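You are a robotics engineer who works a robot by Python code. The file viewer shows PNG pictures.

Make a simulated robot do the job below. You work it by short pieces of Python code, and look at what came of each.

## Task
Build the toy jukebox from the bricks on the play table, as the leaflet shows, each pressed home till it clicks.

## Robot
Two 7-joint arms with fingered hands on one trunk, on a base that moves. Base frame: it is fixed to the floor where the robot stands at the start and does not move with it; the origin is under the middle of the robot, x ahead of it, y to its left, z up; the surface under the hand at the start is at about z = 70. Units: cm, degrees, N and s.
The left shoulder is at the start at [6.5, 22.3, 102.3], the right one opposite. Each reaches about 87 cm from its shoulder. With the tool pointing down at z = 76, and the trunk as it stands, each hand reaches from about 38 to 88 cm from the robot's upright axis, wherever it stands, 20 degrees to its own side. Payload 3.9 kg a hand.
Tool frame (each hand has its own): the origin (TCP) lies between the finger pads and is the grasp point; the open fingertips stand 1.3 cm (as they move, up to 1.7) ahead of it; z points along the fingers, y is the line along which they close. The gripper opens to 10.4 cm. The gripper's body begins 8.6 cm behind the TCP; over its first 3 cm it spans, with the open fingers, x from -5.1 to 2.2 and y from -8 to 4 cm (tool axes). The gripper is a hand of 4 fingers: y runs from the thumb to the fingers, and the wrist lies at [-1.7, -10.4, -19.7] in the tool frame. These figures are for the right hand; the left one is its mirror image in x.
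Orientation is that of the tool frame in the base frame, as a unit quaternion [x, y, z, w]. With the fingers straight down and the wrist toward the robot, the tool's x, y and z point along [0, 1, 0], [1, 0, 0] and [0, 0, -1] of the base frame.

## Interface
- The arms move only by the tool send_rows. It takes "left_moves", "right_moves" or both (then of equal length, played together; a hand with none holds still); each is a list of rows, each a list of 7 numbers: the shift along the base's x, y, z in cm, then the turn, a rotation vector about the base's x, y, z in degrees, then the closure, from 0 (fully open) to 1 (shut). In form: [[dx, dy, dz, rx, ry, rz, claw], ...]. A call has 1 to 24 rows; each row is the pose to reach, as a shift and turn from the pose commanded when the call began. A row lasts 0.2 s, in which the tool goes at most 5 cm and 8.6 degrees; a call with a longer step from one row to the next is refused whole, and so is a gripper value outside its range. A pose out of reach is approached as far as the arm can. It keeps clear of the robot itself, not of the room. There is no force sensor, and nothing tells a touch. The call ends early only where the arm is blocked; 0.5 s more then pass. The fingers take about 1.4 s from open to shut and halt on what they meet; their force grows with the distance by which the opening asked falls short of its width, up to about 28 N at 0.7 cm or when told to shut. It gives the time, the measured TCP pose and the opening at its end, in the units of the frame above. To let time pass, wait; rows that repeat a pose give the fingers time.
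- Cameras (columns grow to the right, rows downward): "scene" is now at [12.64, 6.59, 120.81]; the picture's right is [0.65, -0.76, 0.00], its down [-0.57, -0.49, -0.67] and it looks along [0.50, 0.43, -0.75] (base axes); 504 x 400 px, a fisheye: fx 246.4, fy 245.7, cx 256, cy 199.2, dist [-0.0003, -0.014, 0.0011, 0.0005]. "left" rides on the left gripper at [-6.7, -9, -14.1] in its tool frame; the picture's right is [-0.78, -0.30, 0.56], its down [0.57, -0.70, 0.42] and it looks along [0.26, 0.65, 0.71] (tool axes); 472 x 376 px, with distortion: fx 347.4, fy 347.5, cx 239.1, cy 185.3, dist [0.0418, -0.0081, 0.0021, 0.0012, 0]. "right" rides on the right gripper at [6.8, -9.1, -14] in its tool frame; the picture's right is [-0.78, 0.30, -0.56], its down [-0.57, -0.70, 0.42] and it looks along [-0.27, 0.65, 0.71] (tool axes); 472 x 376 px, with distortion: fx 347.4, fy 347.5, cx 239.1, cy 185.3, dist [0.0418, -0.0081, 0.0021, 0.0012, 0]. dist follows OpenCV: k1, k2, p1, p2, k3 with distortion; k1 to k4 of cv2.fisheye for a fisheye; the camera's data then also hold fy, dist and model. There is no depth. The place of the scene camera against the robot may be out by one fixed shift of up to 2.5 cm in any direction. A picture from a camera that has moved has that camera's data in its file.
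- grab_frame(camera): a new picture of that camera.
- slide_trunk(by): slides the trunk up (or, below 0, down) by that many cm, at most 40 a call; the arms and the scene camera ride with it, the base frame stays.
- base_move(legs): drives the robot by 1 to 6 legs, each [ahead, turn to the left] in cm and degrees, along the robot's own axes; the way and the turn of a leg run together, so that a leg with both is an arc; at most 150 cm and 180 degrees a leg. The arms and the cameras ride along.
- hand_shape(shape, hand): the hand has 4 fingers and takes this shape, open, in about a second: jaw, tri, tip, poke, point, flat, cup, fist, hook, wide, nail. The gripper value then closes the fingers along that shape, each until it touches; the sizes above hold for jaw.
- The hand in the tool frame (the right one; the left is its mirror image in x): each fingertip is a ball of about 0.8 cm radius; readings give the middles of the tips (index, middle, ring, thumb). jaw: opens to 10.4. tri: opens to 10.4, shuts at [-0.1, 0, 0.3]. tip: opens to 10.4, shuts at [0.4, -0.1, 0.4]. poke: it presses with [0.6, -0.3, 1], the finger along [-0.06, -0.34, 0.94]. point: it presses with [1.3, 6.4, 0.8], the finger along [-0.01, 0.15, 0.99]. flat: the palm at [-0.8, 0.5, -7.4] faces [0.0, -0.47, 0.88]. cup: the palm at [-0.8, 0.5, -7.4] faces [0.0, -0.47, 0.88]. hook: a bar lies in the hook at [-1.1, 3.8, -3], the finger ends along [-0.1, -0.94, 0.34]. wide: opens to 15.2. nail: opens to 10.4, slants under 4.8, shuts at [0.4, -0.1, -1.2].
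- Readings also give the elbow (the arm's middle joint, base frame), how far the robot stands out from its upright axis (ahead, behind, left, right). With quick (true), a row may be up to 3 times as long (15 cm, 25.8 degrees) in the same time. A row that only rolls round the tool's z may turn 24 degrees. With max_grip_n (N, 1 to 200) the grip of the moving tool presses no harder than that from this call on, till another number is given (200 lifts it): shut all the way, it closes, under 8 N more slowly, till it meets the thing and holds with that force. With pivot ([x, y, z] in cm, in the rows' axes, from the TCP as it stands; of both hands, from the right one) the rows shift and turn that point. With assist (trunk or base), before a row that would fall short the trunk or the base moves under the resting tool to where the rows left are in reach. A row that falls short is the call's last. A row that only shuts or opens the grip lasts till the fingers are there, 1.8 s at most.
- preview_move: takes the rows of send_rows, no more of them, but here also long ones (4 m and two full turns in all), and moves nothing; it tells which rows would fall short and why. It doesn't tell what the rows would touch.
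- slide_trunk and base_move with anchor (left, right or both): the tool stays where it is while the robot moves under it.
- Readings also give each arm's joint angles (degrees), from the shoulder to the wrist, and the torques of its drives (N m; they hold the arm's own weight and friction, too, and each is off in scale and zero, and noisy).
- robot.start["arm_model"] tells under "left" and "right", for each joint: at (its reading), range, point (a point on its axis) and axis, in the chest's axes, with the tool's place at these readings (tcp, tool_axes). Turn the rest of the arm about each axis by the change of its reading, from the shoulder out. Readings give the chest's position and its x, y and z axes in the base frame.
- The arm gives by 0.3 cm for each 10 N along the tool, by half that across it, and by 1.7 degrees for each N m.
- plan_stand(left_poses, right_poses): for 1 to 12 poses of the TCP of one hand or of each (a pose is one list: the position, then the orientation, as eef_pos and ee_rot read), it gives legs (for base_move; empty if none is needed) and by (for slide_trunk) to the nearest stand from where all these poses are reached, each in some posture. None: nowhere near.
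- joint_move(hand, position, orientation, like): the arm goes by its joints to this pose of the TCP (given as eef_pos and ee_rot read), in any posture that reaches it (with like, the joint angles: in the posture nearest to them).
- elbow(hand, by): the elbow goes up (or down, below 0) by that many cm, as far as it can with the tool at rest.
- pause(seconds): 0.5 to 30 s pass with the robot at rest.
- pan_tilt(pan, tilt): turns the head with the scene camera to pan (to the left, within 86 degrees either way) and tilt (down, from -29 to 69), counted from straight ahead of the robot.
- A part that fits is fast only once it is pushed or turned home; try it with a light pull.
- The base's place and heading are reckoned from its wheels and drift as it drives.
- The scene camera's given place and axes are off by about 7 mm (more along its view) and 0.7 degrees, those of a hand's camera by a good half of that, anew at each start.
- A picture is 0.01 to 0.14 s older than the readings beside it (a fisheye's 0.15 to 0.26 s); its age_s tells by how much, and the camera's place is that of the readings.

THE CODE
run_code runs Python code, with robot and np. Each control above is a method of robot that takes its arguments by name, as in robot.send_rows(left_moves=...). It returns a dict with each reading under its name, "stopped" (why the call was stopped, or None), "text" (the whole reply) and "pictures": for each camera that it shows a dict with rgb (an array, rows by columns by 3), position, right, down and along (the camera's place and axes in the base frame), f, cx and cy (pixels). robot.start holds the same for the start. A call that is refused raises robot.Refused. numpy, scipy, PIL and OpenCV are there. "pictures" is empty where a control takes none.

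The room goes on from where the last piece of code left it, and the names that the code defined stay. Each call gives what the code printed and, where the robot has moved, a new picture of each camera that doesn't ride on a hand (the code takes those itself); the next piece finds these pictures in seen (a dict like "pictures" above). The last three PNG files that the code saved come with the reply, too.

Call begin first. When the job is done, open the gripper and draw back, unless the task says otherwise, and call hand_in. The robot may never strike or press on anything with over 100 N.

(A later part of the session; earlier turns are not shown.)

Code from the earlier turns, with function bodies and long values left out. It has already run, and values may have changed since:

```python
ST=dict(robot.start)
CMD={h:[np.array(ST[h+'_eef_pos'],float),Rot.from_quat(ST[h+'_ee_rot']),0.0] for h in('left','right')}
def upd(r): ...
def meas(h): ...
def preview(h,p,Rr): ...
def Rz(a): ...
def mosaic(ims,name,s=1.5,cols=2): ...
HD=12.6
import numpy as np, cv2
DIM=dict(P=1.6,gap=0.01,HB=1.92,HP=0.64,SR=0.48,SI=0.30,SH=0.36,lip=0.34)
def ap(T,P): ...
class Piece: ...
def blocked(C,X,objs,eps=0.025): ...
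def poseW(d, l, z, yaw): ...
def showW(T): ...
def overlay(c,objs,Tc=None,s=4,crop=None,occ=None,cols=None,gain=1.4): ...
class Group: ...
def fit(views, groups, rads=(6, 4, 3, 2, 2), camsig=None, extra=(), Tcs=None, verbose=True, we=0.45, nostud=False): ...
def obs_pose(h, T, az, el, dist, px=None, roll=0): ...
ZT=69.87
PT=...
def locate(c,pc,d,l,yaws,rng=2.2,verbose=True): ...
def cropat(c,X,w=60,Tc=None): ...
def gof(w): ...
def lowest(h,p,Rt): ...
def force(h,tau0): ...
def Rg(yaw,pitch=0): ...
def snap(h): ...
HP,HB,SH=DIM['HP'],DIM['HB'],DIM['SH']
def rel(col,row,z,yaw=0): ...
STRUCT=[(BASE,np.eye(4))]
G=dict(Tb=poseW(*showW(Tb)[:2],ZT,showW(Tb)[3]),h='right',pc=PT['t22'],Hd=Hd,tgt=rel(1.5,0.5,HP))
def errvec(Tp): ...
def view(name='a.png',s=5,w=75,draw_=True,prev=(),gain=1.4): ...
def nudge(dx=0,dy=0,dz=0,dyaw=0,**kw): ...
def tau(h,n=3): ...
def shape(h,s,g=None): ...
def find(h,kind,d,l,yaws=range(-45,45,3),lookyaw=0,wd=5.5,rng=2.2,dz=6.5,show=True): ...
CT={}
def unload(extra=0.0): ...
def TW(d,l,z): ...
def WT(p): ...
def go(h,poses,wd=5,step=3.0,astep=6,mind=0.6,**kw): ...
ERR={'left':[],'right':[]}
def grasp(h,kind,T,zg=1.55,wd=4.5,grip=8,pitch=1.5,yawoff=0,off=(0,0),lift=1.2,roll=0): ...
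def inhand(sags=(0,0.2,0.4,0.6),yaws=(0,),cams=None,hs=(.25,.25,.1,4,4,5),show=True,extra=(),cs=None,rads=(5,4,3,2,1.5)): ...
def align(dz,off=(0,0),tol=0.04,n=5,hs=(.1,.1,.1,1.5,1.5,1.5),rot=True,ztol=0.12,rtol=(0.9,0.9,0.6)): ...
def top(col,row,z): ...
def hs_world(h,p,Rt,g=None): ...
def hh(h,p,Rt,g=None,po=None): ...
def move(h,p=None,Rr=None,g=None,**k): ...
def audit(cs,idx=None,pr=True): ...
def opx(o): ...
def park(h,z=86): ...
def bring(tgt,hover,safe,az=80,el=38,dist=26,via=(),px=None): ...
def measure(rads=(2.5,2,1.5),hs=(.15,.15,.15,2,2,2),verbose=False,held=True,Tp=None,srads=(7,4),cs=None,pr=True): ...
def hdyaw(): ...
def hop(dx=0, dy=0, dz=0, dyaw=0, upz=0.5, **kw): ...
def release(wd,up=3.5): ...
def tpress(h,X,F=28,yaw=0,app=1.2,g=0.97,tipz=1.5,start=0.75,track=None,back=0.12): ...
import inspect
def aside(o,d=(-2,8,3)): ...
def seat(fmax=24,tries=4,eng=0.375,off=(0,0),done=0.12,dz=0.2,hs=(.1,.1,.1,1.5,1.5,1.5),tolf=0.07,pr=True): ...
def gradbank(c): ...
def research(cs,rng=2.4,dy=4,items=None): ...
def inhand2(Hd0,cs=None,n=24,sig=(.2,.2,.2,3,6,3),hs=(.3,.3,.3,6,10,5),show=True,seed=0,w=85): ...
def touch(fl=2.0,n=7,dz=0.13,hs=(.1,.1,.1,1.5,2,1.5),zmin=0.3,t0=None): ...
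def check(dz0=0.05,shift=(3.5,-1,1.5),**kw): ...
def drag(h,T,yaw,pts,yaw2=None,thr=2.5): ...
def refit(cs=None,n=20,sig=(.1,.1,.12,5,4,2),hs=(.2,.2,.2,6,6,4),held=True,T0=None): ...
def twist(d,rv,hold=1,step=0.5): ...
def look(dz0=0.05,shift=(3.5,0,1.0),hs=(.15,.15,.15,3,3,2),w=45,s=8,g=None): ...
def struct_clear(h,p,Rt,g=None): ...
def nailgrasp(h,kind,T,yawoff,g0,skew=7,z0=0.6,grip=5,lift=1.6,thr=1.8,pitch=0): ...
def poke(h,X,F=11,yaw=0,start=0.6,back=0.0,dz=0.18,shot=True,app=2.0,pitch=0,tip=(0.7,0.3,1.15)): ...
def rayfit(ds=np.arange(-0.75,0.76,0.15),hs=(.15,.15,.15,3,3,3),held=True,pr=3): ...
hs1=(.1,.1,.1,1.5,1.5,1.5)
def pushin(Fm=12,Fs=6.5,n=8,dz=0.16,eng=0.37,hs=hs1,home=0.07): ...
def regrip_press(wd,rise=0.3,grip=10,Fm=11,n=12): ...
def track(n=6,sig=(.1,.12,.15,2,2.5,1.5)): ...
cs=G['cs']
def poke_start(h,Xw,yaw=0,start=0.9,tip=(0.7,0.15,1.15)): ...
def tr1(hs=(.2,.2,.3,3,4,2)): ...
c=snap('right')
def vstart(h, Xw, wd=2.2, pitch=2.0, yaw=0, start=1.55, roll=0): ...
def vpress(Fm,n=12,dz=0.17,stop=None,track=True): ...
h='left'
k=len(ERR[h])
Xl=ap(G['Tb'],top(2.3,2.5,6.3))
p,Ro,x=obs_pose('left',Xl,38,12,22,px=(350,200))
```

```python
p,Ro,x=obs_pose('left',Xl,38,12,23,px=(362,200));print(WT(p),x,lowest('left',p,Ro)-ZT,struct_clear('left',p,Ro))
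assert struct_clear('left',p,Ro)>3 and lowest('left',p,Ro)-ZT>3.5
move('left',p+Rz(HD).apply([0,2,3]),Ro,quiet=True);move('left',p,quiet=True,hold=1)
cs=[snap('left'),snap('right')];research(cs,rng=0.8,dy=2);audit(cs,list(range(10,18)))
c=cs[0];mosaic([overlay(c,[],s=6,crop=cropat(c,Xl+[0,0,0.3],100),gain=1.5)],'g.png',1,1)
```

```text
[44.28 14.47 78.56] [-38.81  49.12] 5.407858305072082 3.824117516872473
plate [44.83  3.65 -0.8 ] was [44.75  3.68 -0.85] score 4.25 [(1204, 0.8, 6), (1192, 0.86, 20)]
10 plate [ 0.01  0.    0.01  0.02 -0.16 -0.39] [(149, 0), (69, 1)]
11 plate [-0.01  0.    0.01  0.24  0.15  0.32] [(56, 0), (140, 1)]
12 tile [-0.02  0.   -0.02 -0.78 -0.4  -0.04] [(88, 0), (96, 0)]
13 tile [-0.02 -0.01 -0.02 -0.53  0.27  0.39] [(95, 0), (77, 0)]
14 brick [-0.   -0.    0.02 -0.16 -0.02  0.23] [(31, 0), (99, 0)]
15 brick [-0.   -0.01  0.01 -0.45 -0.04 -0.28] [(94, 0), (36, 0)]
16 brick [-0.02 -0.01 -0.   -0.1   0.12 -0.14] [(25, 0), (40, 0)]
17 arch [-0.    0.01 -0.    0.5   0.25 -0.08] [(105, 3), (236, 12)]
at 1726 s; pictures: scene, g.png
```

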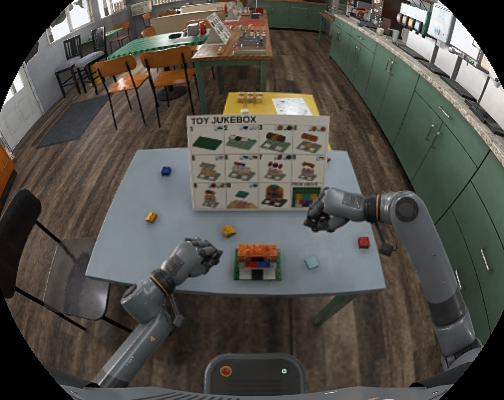

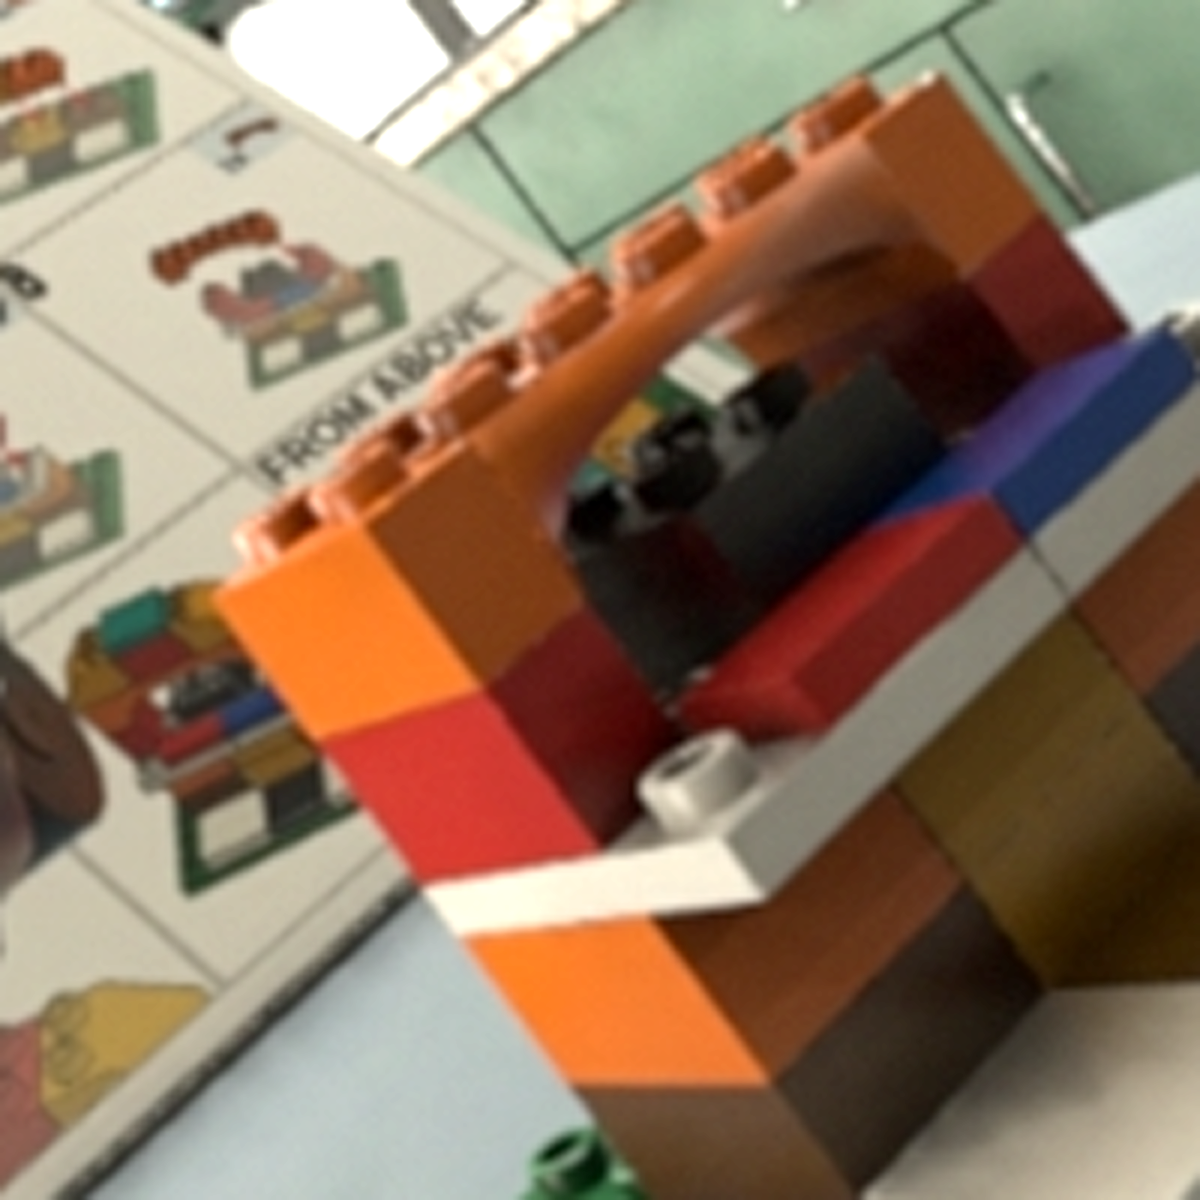

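```python
h='left'
move(h,CMD[h][0]+Rz(HD).apply([0,5,6]),quiet=True)
go(h,[(TW(50,22,ZT+14),Rg(-15,0))],wd=3)
aside('right',(0,5,2))
Ts1=find('left','slope',55.3,12.5,yaws=range(-180,180,4),lookyaw=-30,dz=8,rng=1.6)
print(ST['left_joint angles']);c=snap(h);i1=overlay(c,[(PT['slope'],Ts1)],s=4,crop=cropat(c,Ts1[:3,3],70))
Ts2=find('left','slope',60,38,yaws=range(-180,180,4),lookyaw=0,dz=6.5,rng=1.6,show=False)
print(ST['left_joint angles']);c=snap(h);i2=overlay(c,[(PT['slope'],Ts2)],s=4,crop=cropat(c,Ts2[:3,3],70))
mosaic([i1,i2],'a.png',1,2)
```

```text
preview: every row is in reach
left at [49.88 21.86 83.85] q [ 28.  73. -57. 130.  28. -55.  61.] elbow [ 18.  53. 109.] min clear 15.5 arm clear 14.2
  view 0 grp 0: 153 edge pts inl 0.83 med 0.24 | 2 studs med 0.54
  located [55.51 12.05 69.87 34.17] score 2.69
[36.6, 60.0, -64.4, 113.1, 34.5, -45.6, 42.8]
  view 0 grp 0: 162 edge pts inl 0.80 med 0.21 | 2 studs med 0.23
  located [ 59.95  38.4   69.87 162.83] score 3.00
[23.5, 77.1, -54.5, 102.8, 36.7, -34.6, 55.7]
at 1737 s; pictures: scene, f.png, a.png
```

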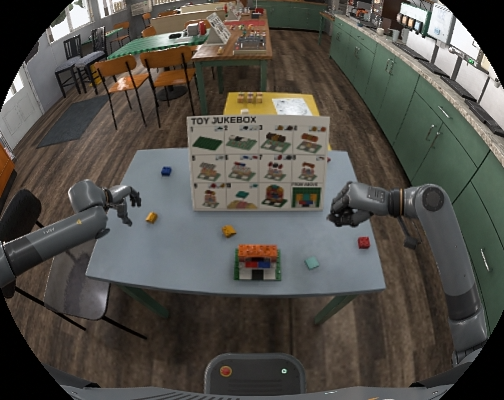

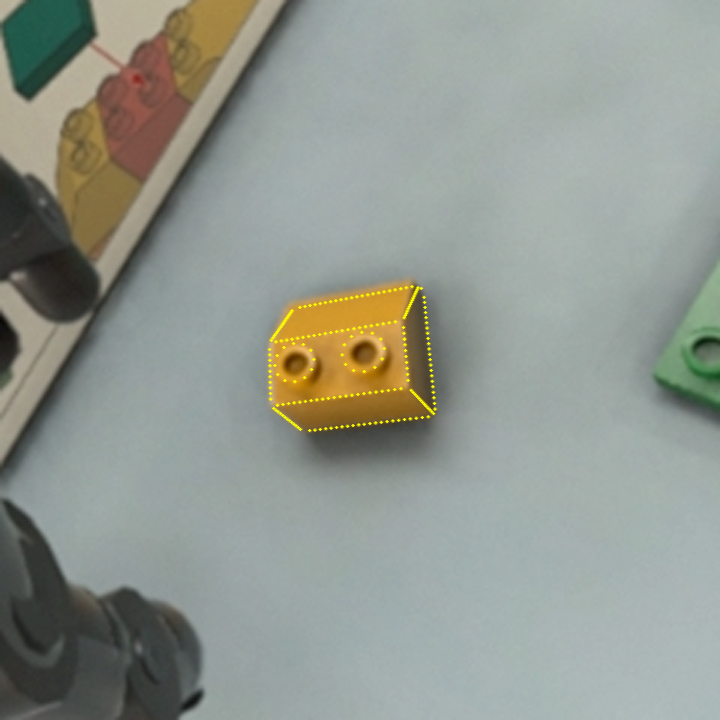

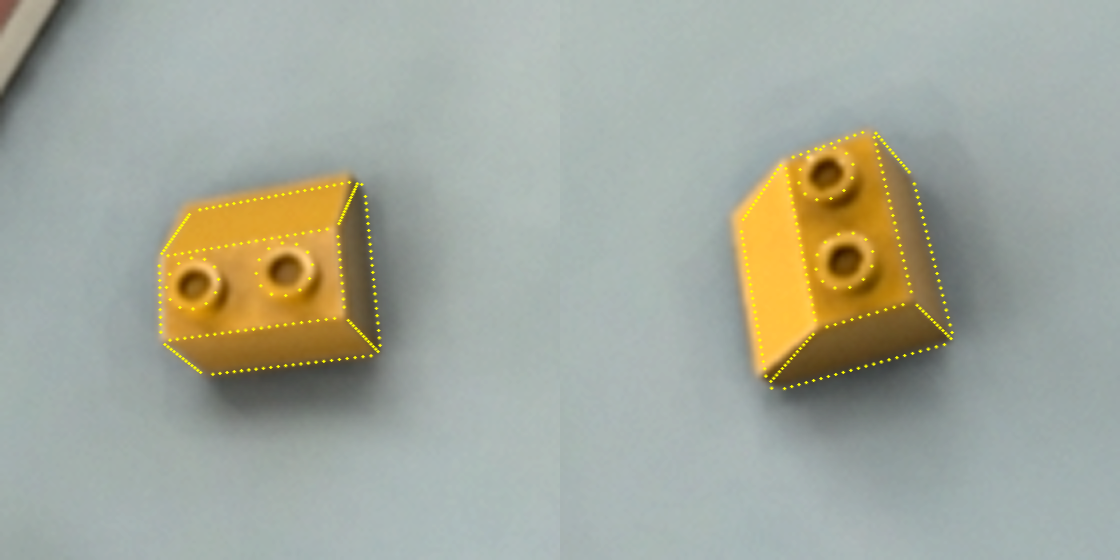

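```python
import linecache
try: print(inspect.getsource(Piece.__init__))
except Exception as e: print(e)
print({k:(v if np.isscalar(v) else type(v)) for k,v in PT['slope'].__dict__.items()})
print([k for k in dir(Piece) if not k.startswith('__')])
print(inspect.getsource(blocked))
```

```text
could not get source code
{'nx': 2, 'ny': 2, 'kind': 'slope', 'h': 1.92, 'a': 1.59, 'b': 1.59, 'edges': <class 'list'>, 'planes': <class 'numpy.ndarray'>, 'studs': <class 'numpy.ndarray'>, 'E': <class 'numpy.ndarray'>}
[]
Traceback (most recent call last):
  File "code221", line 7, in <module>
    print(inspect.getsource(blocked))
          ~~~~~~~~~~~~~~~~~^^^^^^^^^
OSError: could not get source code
at 1737 s; pictures: none, as the robot has not moved
```

```python
pc=PT['slope']
for e in pc.edges: print([np.round(x,2).tolist() for x in e])
print(pc.planes,pc.studs,pc.E.shape);print(pc.E[:3],pc.E[-2:])
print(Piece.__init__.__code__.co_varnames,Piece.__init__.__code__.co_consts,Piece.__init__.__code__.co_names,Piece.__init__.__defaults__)
```

```text
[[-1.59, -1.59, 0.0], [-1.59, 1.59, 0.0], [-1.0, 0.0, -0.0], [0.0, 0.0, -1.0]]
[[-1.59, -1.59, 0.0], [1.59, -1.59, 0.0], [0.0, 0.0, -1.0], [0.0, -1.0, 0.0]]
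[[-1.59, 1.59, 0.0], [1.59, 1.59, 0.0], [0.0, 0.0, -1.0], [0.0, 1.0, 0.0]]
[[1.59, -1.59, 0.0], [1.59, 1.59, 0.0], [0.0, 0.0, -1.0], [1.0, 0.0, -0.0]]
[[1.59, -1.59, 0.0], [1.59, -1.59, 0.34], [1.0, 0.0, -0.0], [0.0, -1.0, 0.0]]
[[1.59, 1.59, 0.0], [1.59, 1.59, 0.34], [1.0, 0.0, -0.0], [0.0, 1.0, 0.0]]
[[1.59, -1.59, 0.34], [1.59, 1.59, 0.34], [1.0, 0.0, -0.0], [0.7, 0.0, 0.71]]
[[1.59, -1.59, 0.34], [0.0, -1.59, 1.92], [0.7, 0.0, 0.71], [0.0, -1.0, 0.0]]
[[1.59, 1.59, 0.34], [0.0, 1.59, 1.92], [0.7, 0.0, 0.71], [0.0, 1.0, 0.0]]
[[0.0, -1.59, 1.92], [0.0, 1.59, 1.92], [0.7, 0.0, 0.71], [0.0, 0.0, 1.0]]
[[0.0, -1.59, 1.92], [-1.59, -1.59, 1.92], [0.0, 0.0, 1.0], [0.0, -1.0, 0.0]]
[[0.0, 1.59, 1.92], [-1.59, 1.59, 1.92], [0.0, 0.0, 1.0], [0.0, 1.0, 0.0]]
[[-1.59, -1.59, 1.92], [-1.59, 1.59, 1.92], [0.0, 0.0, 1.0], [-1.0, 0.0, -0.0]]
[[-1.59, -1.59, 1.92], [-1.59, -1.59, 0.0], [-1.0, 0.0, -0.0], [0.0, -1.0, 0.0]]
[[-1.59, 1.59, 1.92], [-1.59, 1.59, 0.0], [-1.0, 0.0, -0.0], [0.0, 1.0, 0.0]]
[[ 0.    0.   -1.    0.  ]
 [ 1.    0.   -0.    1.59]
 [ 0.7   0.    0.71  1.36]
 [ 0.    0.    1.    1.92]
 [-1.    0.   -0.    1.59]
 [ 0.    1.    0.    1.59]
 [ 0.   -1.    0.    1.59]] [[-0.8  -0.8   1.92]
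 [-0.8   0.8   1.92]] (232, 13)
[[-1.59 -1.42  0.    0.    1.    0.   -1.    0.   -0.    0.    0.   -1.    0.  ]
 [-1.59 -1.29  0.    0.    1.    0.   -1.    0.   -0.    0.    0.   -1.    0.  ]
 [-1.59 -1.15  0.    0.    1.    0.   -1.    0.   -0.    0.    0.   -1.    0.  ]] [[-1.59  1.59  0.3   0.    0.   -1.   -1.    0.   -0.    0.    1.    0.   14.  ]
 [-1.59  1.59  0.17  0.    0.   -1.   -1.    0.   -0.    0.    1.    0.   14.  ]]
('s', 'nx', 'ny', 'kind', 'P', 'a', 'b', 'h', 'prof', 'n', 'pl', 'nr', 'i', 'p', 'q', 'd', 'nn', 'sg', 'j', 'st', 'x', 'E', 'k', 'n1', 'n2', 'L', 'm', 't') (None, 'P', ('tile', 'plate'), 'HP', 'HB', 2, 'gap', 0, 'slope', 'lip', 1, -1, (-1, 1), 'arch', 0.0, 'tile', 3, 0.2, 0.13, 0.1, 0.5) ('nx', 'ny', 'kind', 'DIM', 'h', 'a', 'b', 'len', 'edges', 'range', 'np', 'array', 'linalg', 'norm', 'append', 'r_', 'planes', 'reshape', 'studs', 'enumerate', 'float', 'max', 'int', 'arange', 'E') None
at 1737 s; pictures: none, as the robot has not moved
```

```python
print(DIM)
c=snap('left');res=[]
for lip in (0.34,0.42,0.5,0.56,0.64,0.72):
    DIM['lip']=lip;pc=Piece(2,2,'slope');g=Group([(pc,np.eye(4))],Ts2,[1,1,0,0,0,10]);r=fit([c],[g],rads=(4,3,2,1.5),verbose=False);print(lip,r['info'],showW(g.T)[:4]);res.append((lip,pc,g.T))
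mosaic([overlay(c,[(pc,T_)],s=6,crop=cropat(c,T_[:3,3]+[0,0,1],45)) for lip,pc,T_ in res[2:5]],'a.png',1,3)
```

```text
{'P': 1.6, 'gap': 0.01, 'HB': 1.92, 'HP': 0.64, 'SR': 0.47, 'SI': 0.29, 'SH': 0.45, 'lip': 0.34}
0.34 [(0, 0, 142, 0.8943661971830986, 0.18982024928041374, 2, 0.2248940203218503)] [ 59.95  38.4   69.87 162.77]
0.42 [(0, 0, 151, 0.8543046357615894, 0.20621807473227527, 2, 0.242373893819091)] [ 59.95  38.4   69.87 162.77]
0.5 [(0, 0, 176, 0.7386363636363636, 0.23373824048807013, 2, 0.3444430661827171)] [ 59.96  38.41  69.87 162.65]
0.56 [(0, 0, 181, 0.8950276243093923, 0.21990737652002806, 2, 0.4290402923076305)] [ 59.97  38.41  69.87 162.54]
0.64 [(0, 0, 181, 0.9392265193370166, 0.17323280355162984, 2, 0.3989765791926309)] [ 59.97  38.4   69.87 162.49]
0.72 [(0, 0, 181, 0.9502762430939227, 0.1709639694624219, 2, 0.24191364301459217)] [ 59.95  38.4   69.87 162.59]
at 1737 s; pictures: a.png
```

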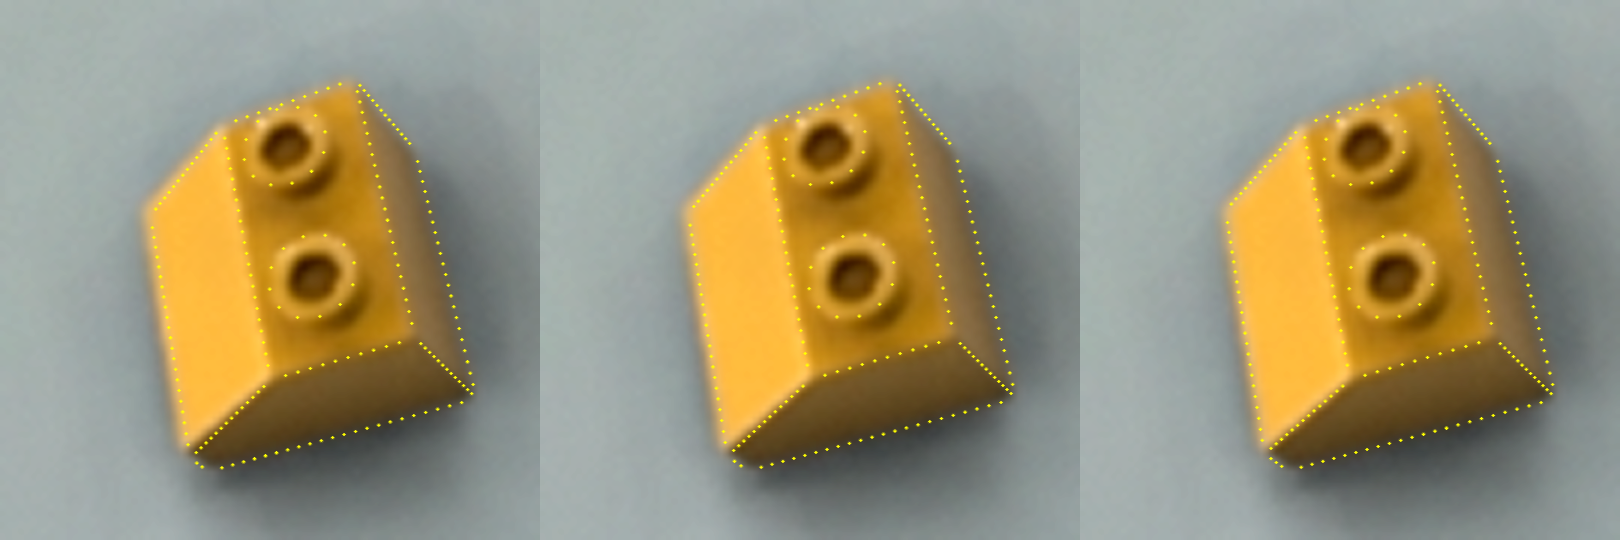

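```python
DIM['lip']=0.66;PT['slope']=Piece(2,2,'slope')
r_=upd(robot.elbow(hand='left',by=float(95-WT(ST['left_elbow'])[2])));print(r_['stopped'],ST['left_joint angles'])
c=snap('left');T=locate(c,PT['slope'],59.95,38.4,range(156,170,2),rng=0.8)
grasp('left','slope',T,zg=1.68,wd=4.5,grip=10,pitch=0,yawoff=-180,off=(-0.45,0))
inhand2(G['Hd'].copy(),w=80,sig=(.08,.08,.1,3,3,3),n=10)
print(ST['left_joint angles'])
```

```text
None [3.7, 42.5, -11.4, 100.7, 31.2, -58.2, 19.4]
  view 0 grp 0: 186 edge pts inl 0.94 med 0.17 | 2 studs med 0.39
  located [ 59.95  38.41  69.87 162.52] score 3.08
trim [ 0.08 -0.08 -0.05] down: z 1.76 F [-2.5  0.6  2.4]
closed 2.69 [[-0.88, 2.06, 0.43], [1.02, 2.1, 0.43], [2.96, -0.67, -6.28], [0.04, -2.25, 0.26]]
lifted 2.69 [[-0.88, 2.06, 0.43], [1.02, 2.1, 0.43], [2.97, -0.44, -6.37], [0.04, -2.25, 0.26]]
  score 117 [0.46 0.1  1.79] [ 70.93 162.36  -0.1   -1.32]
  score 117 [0.46 0.1  1.79] [ 70.93 162.38  -0.07  -1.32]
  score 117 [0.46 0.1  1.8 ] [ 70.92 162.34  -0.16  -1.31]
  score 117 [0.46 0.1  1.79] [ 70.93 162.34  -0.11  -1.33]
[11.5, 42.0, -19.4, 89.5, 43.8, -50.2, -0.5]
at 1746 s; pictures: scene, h.png
```

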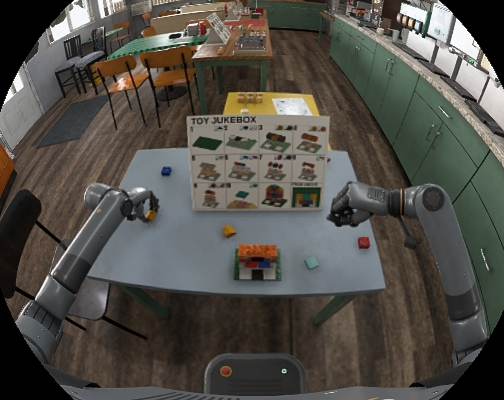

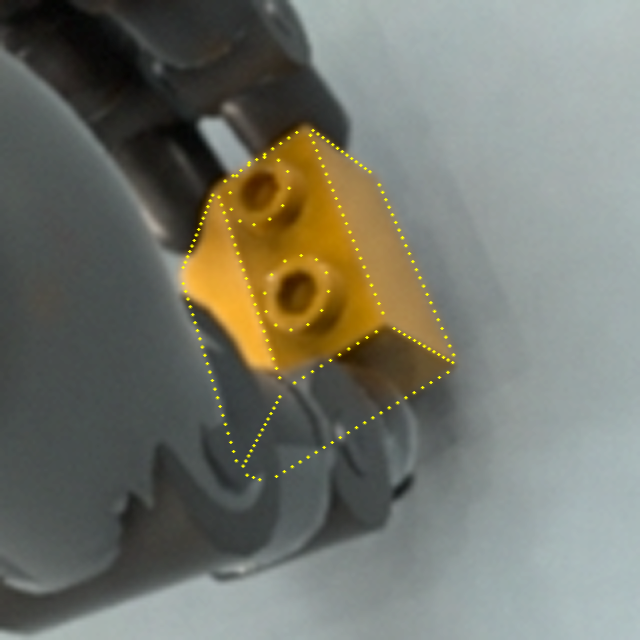

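```python
v=G['Hd'][:3,3]-CT['left'][:3,3];G['Hd'][:3,3]+=v/v[2]*(1.74-G['Hd'][2,3])
bring(rel(1.5,2.5,2*HP+4*HB,180),hover=1.6,safe=11.0,az=72,el=36,dist=26,via=[poseW(48,24,ZT+11,175)])
rayfit(ds=np.arange(-0.3,0.31,0.15));measure(cs=G['cs']);print(hh('left',*CMD['left'][:2]),struct_clear('right',*CMD['right'][:2]),ST['left_joint angles'],ST['right_joint angles']);view(w=70,s=5,gain=1.4);
```

```text
preview: every row is in reach
left at [44.61  6.47 82.61] q [  8.  18. -51. 122. -12. -89.  54.] elbow [13. 33. 89.] min clear 10.8 arm clear 17.8
opening 2.57
err [-0.07  0.11  1.71  0.27  0.18  1.42] | inl [(841, 0.85, 13), (109, 0.93, 2), (521, 0.9, 12), (93, 0.95, 2)] | plate [44.78  3.7  -0.89] | Hd [ 0.37 -0.03  1.68]
err [-0.08  0.12  1.71  0.39  0.17  1.53] | inl [(841, 0.85, 13), (108, 0.91, 2), (521, 0.9, 12), (92, 0.95, 2)] | plate [44.75  3.69 -0.87] | Hd [ 0.36 -0.05  1.68]
  score 218 d 0.15 [-0.07  0.11  1.71  0.36  0.21  1.52]
  score 216 d 0.00 [-0.08  0.12  1.71  0.4   0.16  1.54]
  score 215 d 0.30 [-0.07  0.11  1.7   0.31  0.28  1.48]
err [-0.08  0.12  1.71  0.4   0.17  1.54] | inl [(841, 0.85, 13), (108, 0.91, 2), (521, 0.9, 12), (92, 0.95, 2)] | plate [44.75  3.69 -0.87] | Hd [ 0.36 -0.05  1.68]
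3.6069035952706083 8.772542946722677 [8.1, 18.3, -51.1, 121.2, -11.9, -88.5, 54.6] [7.3, 34.5, -18.4, 120.3, 73.8, -58.9, -38.8]
at 1757 s; pictures: scene, a.png
```

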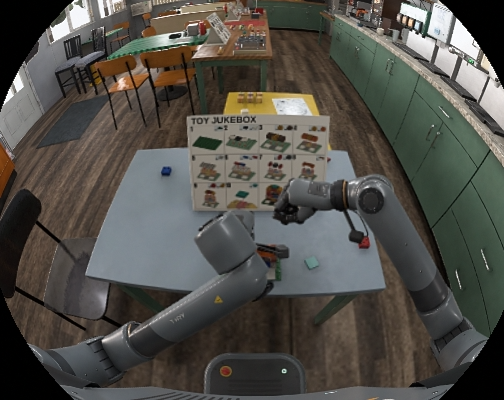

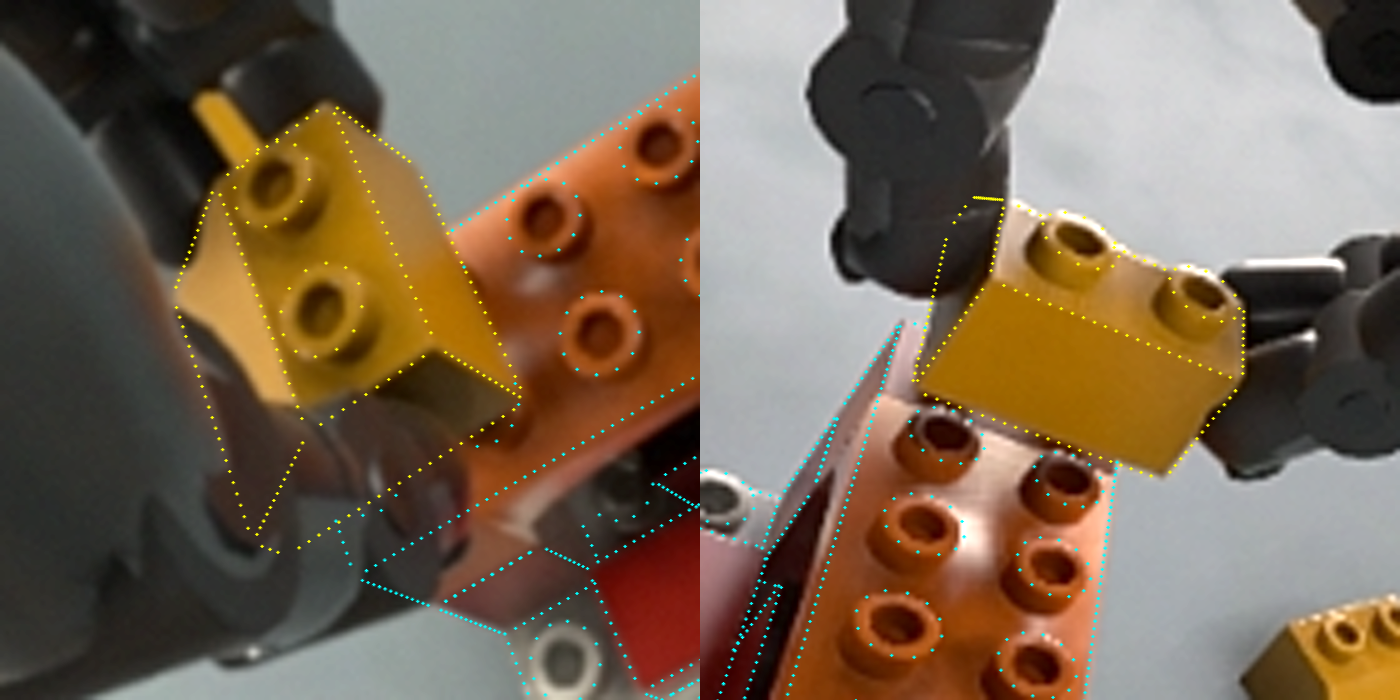

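```python
def pushin(Fm=13,Fs=6.5,n=10,dz=0.16,eng=0.37,hs=hs1,home=0.06,slip=0.3):
    h=G['h'];t0=G['tau0'];k=len(ERR[h]);nh=0;hz=G['Hd'][2,3]
    for i in range(n):
        nudge(dz=-dz);F=force(h,t0);e=measure(hs=hs,pr=False);print('  p',e,F.round(1),ST[h+'_opening'],G['Hd'][:3,3]);nh+=e[2]<home
        if F[2]<(-Fs if e[2]>eng else -Fm) or nh>=2 or G['Hd'][2,3]<hz-slip: break
    del ERR[h][k:];return e
align(1.0,tol=0.05,n=4)
align(0.63,tol=0.03,n=6)
e=errvec(G['Tp'])
if np.abs(e[:2]).max()<0.06:
    e=touch(fl=3.0,n=5,zmin=0.3,hs=hs1)
    if e[2]<0.39: e=pushin()
view(w=60,s=6,gain=1.4);
```

```text
err [ 0.05  0.05  1.02  0.68  0.41 -0.58] | inl [(868, 0.85, 12), (117, 0.85, 2), (497, 0.89, 10), (91, 0.93, 2)] | plate [44.75  3.59 -0.86] | Hd [ 0.41 -0.04  1.67]
err [ 0.05  0.04  1.    0.73  0.46 -0.55] | inl [(845, 0.86, 12), (119, 0.86, 2), (499, 0.9, 10), (92, 0.92, 2)] | plate [44.76  3.6  -0.86] | Hd [ 0.4  -0.04  1.68]
err [-0.06  0.02  0.7   0.72  0.27 -0.69] | inl [(834, 0.85, 12), (113, 0.91, 2), (485, 0.91, 10), (93, 0.94, 2)] | plate [44.76  3.63 -0.86] | Hd [ 0.41 -0.03  1.68]
err [ 0.05  0.02  0.69  0.63  0.33 -0.23] | inl [(848, 0.88, 12), (118, 0.91, 2), (482, 0.88, 10), (98, 0.87, 2)] | plate [44.76  3.62 -0.85] | Hd [ 0.41 -0.03  1.68]
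err [ 0.01  0.    0.68  0.58  0.37 -0.22] | inl [(834, 0.86, 12), (113, 0.93, 2), (486, 0.89, 10), (96, 0.86, 2)] | plate [44.75  3.62 -0.84] | Hd [ 0.41 -0.02  1.69]
  e [-0.01 -0.01  0.47  0.51  0.42  0.23] F [ 0.5 -0.1 -0.6] Hd [ 0.39 -0.02  1.69] op 2.66
  e [ 0.04  0.01  0.39  0.46 -0.    0.34] F [-0.  -0.1 -1.1] Hd [ 0.4  -0.02  1.68] op 2.66
  e [ 0.04  0.02  0.37  0.54 -0.54  0.27] F [ 0.8 -0.4 -3.1] Hd [ 0.41 -0.03  1.66] op 2.66
  p [ 0.04  0.03  0.36  0.56 -1.04  0.36] [ 1.  -0.8 -4.9] 2.67 [ 0.42 -0.04  1.62]
  p [ 0.04  0.03  0.34  0.5  -1.38  0.35] [ 1.4 -1.1 -7. ] 2.69 [ 0.43 -0.06  1.6 ]
  p [ 0.04  0.02  0.31  0.3  -1.95  0.34] [ 0.9 -0.9 -9.5] 2.73 [ 0.45 -0.06  1.57]
  p [ 0.04  0.03  0.21  0.21 -3.08  0.43] [ 1.  -0.9 -9.4] 2.74 [ 0.47 -0.08  1.54]
  p [ 0.05  0.02  0.08  0.15 -2.81  0.27] [-1.2 -0.9 -9.9] 2.74 [ 0.48 -0.06  1.53]
  p [ 0.06  0.02  0.04  0.2  -1.8   0.36] [  1.9  -1.9 -12.8] 2.75 [ 0.47 -0.06  1.54]
  p [ 0.05  0.02  0.01  0.22 -1.04  0.31] [  1.2  -1.7 -13.3] 2.76 [ 0.46 -0.05  1.48]
at 1768 s; pictures: scene, a.png
```

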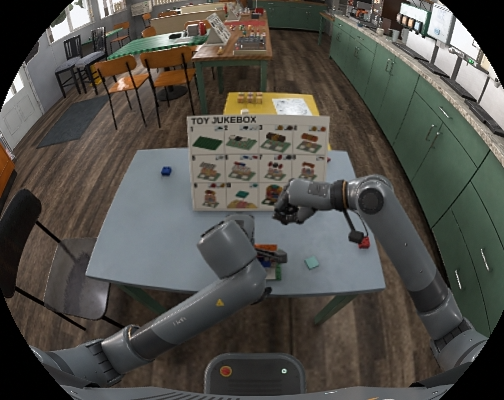

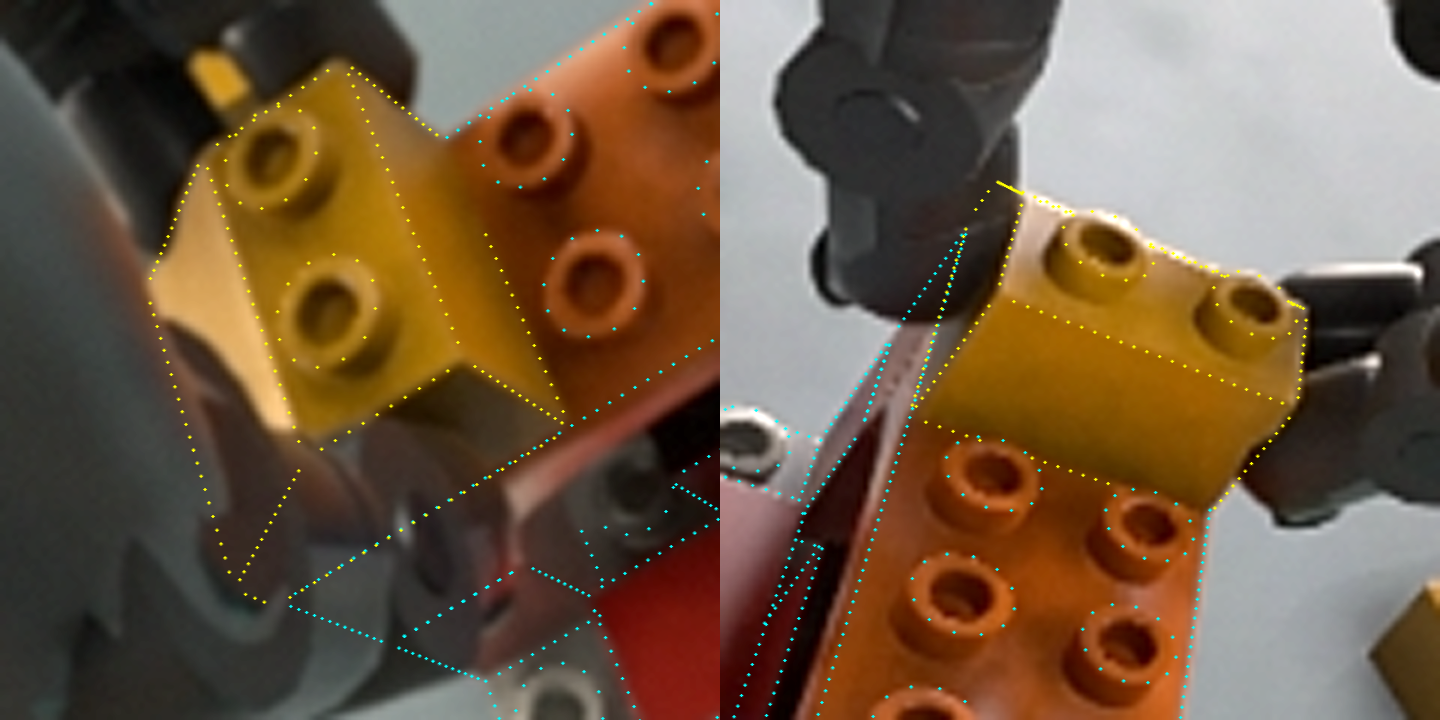

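```python
def regrip_press(wd,rise=0.3,grip=10,Fm=11,n=12,dx=0,maxdrop=0.6):
    h=G['h'];k=len(ERR[h]);unload(-0.03);move(h,g=gof(wd),hold=1,quiet=True,max_grip_n=200);move(h,CMD[h][0]+G['Tb'][:3,:3]@np.array([dx,0,rise]),quiet=True,step=0.3,hold=1)
    move(h,g=1,hold=2,max_grip_n=grip,quiet=True);t0=tau(h,1);L_=[];z0=meas(h)[0][2]
    for i in range(n):
        nudge(dz=-0.16);F=force(h,t0);L_.append('%.2f@%.0f'%(meas(h)[0][2]-ZT,-F[2]))
        if F[2]<-Fm or meas(h)[0][2]<z0-maxdrop: break
    print('regrip',ST[h+'_opening'],' '.join(L_));del ERR[h][k:]
regrip_press(3.9,rise=0.25,grip=12,Fm=14,dx=-0.6)
release(4.4,up=3.6)
e=check(0.03,w=70,s=5)
```

```text
regrip 2.59 10.69@3 10.67@6 10.80@7 10.78@11 10.76@13 10.68@17
plate [44.69  3.66 -1.54] was [44.74  3.59 -1.02] score 3.66 [(833, 0.79, 12), (577, 0.86, 12)]
err [ 0.01  0.01  0.04  0.03 -0.14 -0.41] | inl [(665, 0.84, 10), (110, 0.89, 2), (472, 0.88, 10), (106, 0.92, 2)] | plate [44.7   3.66 -1.51] | Hd [ 0.46 -0.05  1.48]
at 1781 s; pictures: scene, a.png
```

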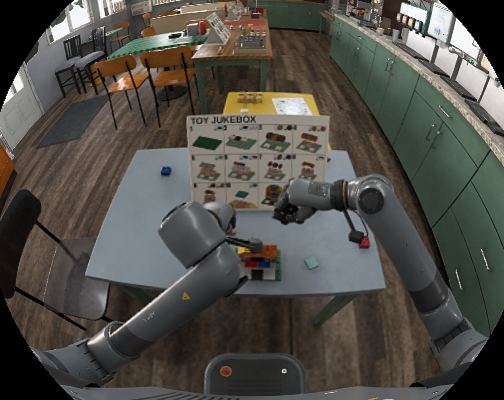

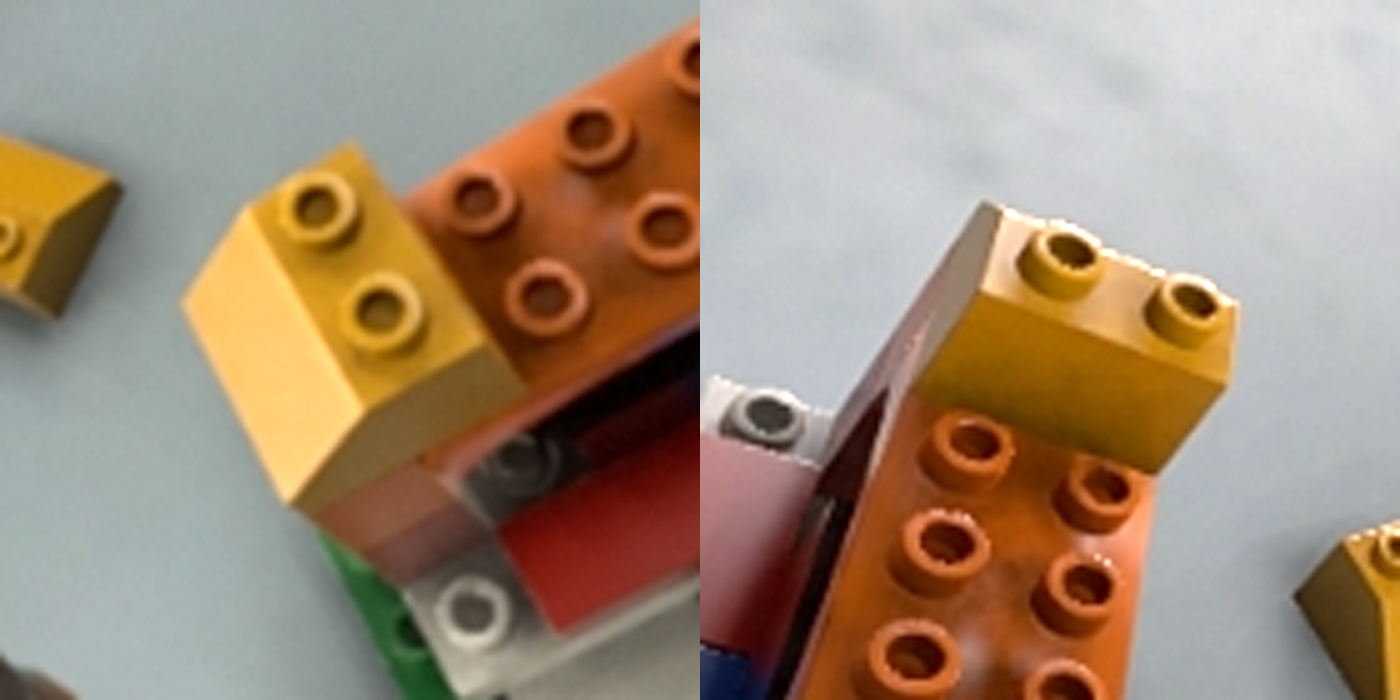

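```python
STRUCT.append((PT['slope'],rel(1.5,2.5,2*HP+4*HB,180)))
park('left');park('right')
if WT(ST['right_elbow'])[2]>101: r_=upd(robot.elbow(hand='right',by=float(96-WT(ST['right_elbow'])[2])));print(r_['stopped'],ST['right_joint angles'])
T=find('right','b22',50.5,-30,yaws=range(-45,45,3),lookyaw=5)
print(ST['right_joint angles'])
```

```text
view 0 grp 0: 136 edge pts inl 0.85 med 0.26 | 4 studs med 0.23
  located [ 50.16 -29.12  69.87  -4.1 ] score 3.32
[-13.8, 40.9, -1.1, 115.9, 33.8, -60.5, 9.4]
at 1790 s; pictures: scene, f.png
```

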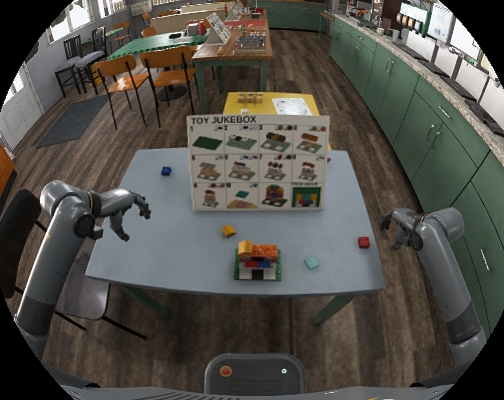

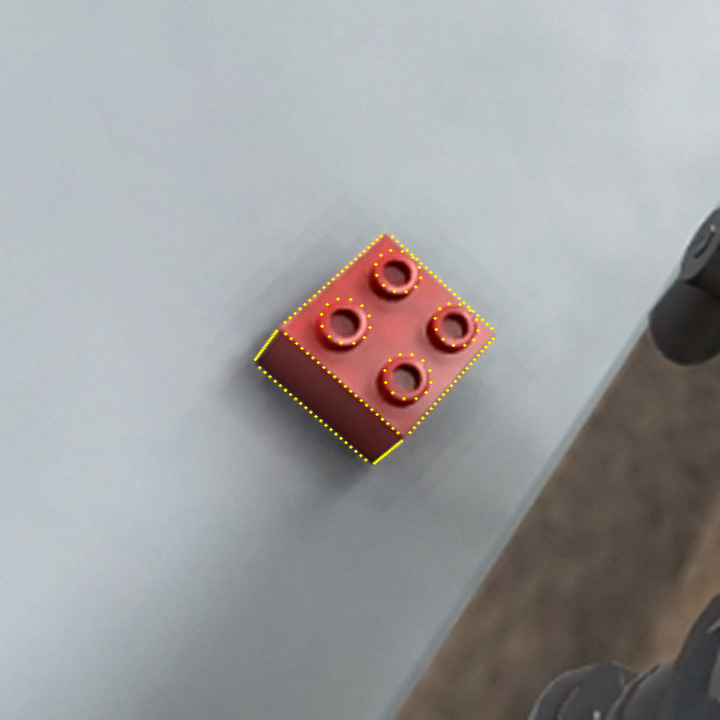

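```python
grasp('right','b22',T,zg=1.88,wd=4.4,grip=11,pitch=0)
inhand(show=False,sags=(0,0.2))
assert 2.2<ST['right_opening']<2.9 and abs(G['Hd'][2,3]-2.0)<0.3
v=G['Hd'][:3,3]-CT['right'][:3,3];G['Hd'][:3,3]+=v/v[2]*(1.9-G['Hd'][2,3])
bring(rel(3.5,2.5,2*HP+4*HB),hover=2.9,safe=12.2,az=70,el=38)
rayfit(ds=np.arange(-0.3,0.31,0.15));measure(cs=G['cs']);print(hh('left',*CMD['left'][:2]),struct_clear('left',*CMD['left'][:2]),ST['right_joint angles']);view(w=70,s=5,gain=1.5);
```

```text
trim [-0.01  0.04  0.01] down: z 1.95 F [-0.6  0.4  0.8]
closed 2.55 [[0.9, 2.0, 0.45], [-1.09, 1.96, 0.43], [-3.05, -0.63, -6.27], [0.04, -2.27, 0.29]]
lifted 2.55 [[0.9, 2.0, 0.45], [-1.09, 1.96, 0.43], [-3.01, -0.52, -6.34], [0.04, -2.27, 0.29]]
  start 0 0 score 130 [ 0.03 -0.08  2.06] [-5.33 -0.99  0.54]
  start 0.2 0 score 126 [ 0.01 -0.03  2.13] [-5.19 -0.62  0.5 ]
preview: every row is in reach
right at [44.9   3.61 83.87] q [ 11.  13. -51. 119. -13. -96.  52.] elbow [ 15. -22.  89.] min clear 15.1 arm clear 18.4
opening 2.5
err [-0.16  0.13  2.94  0.11 -0.24 -0.34] | inl [(921, 0.86, 9), (108, 0.86, 2), (1052, 0.88, 8), (113, 0.96, 3)] | plate [44.77  3.44 -1.58] | Hd [ 0.08 -0.08  1.95]
err [-0.16  0.13  2.93  0.28 -0.25 -0.31] | inl [(921, 0.86, 9), (107, 0.88, 2), (1052, 0.88, 8), (112, 0.96, 4)] | plate [44.79  3.43 -1.57] | Hd [ 0.08 -0.07  1.96]
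  score 249 d 0.00 [-0.16  0.14  2.93  0.31 -0.26 -0.3 ]
  score 249 d 0.15 [-0.16  0.14  2.93  0.37 -0.26 -0.29]
  score 243 d -0.30 [-0.17  0.13  2.94  0.22 -0.26 -0.34]
err [-0.16  0.14  2.93  0.3  -0.24 -0.3 ] | inl [(921, 0.86, 9), (108, 0.87, 2), (1052, 0.88, 8), (112, 0.96, 3)] | plate [44.79  3.43 -1.57] | Hd [ 0.08 -0.07  1.96]
3.573936946550826 7.659806073156495 [10.9, 12.7, -50.7, 118.8, -13.3, -95.1, 51.8]
at 1811 s; pictures: scene, a.png
```

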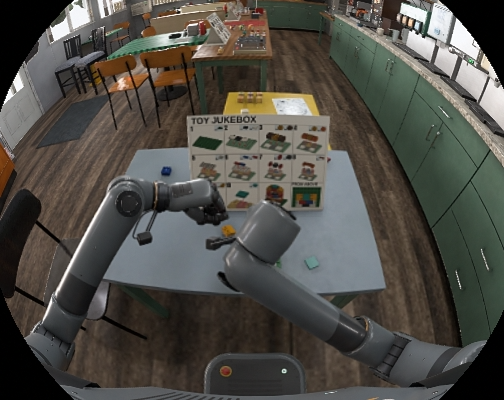

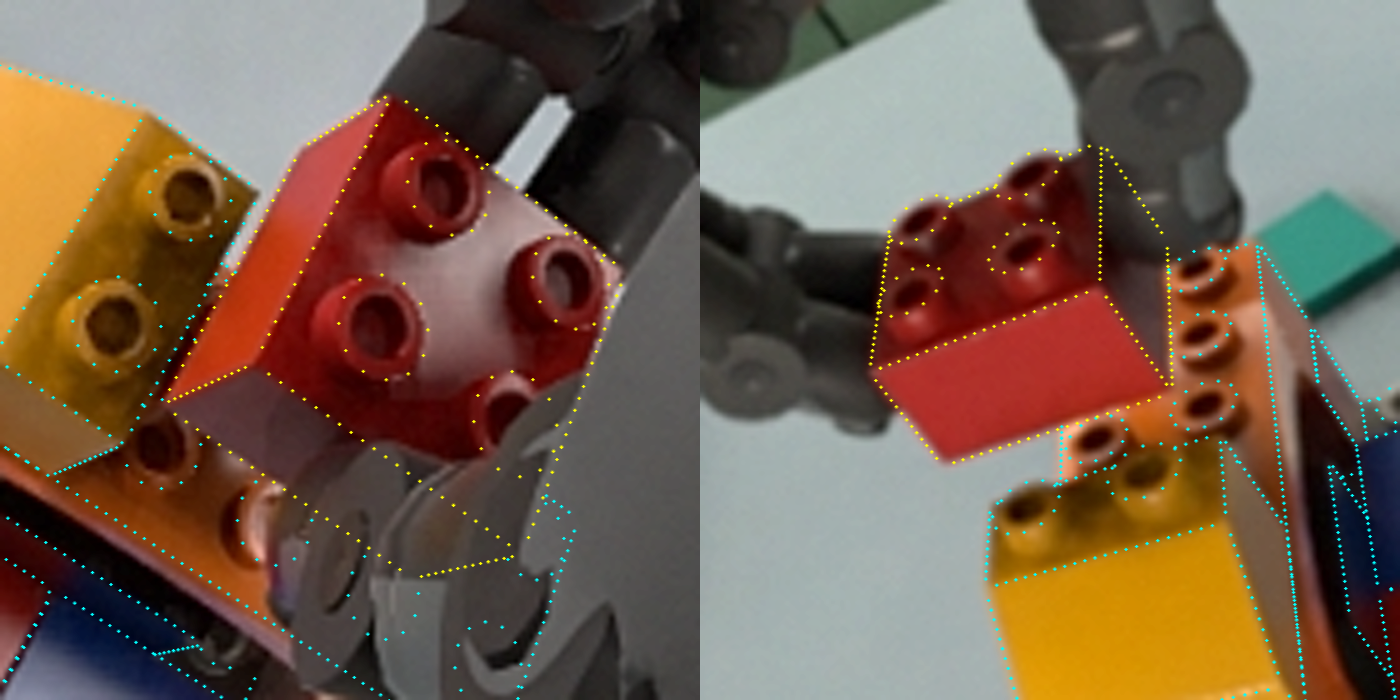

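```python
align(2.3,off=(0.14,0.0),tol=0.06)
align(0.95,off=(0.09,0.0),tol=0.05)
align(0.63,off=(0.04,0.0),tol=0.035,n=6)
e=errvec(G['Tp'])
if abs(e[0]-0.035)<0.06 and abs(e[1])<0.06:
    e=touch(fl=3.0,n=5,zmin=0.3,hs=hs1)
    if e[2]<0.39: e=pushin(Fm=14)
view(w=60,s=6,gain=1.5);
```

```text
err [ 0.11  0.03  2.22  0.13 -0.25 -0.31] | inl [(918, 0.82, 9), (109, 0.86, 3), (1008, 0.9, 6), (111, 0.95, 4)] | plate [44.77  3.34 -1.66] | Hd [ 0.07 -0.07  1.97]
err [ 0.09  0.04  1.07 -0.06  0.01  0.04] | inl [(892, 0.85, 9), (85, 0.87, 3), (993, 0.88, 6), (80, 0.97, 4)] | plate [44.76  3.38 -1.63] | Hd [ 0.07 -0.06  1.98]
err [ 0.09 -0.01  0.67  0.45 -1.29 -0.11] | inl [(859, 0.83, 9), (82, 0.85, 3), (986, 0.88, 7), (75, 0.64, 4)] | plate [44.79  3.38 -1.55] | Hd [ 0.06 -0.06  1.99]
err [ 0.05  0.03  0.66  0.32  0.37 -0.45] | inl [(862, 0.82, 9), (83, 0.69, 3), (972, 0.89, 6), (78, 0.67, 3)] | plate [44.78  3.37 -1.64] | Hd [ 0.12 -0.07  1.96]
  e [ 0.16  0.05  0.54  0.28 -0.9  -0.45] F [ 0.6  0.  -1.3] Hd [ 0.04 -0.06  1.99] op 2.68
  e [ 0.07  0.02  0.34  0.15 -0.7  -0.72] F [ 0.2 -0.6 -0.5] Hd [ 0.04 -0.06  1.99] op 2.68
  e [ 0.05  0.01  0.33  0.37 -0.43 -0.92] F [-0.3 -0.1 -1.6] Hd [ 0.05 -0.07  1.97] op 2.69
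  e [ 0.04  0.01  0.31  0.32 -0.47 -0.97] F [ 0.3  0.  -4.2] Hd [ 0.05 -0.08  1.94] op 2.69
  p [ 0.04  0.01  0.29 -0.14 -0.47 -0.87] [ 0.4  0.2 -6. ] 2.69 [ 0.04 -0.07  1.95]
  p [ 0.04  0.01  0.29 -0.34 -0.31 -0.95] [ 0.8  0.9 -8.1] 2.73 [ 0.05 -0.08  1.91]
  p [ 0.05  0.01  0.26 -0.59  0.22 -1.13] [ 0.9  1.1 -9.3] 2.73 [ 0.06 -0.09  1.9 ]
  p [ 0.03  0.01  0.26 -0.6  -0.26 -0.91] [  1.2   1.1 -11.4] 2.74 [ 0.04 -0.1   1.87]
  p [ 0.01 -0.02  0.04 -0.13 -0.85 -0.77] [ -0.2   1.1 -10.9] 2.74 [ 0.07 -0.11  1.84]
  p [-0.    0.    0.   -0.1  -0.55 -0.39] [  1.2   1.6 -12.8] 2.74 [ 0.06 -0.11  1.84]
at 1820 s; pictures: scene, a.png
```

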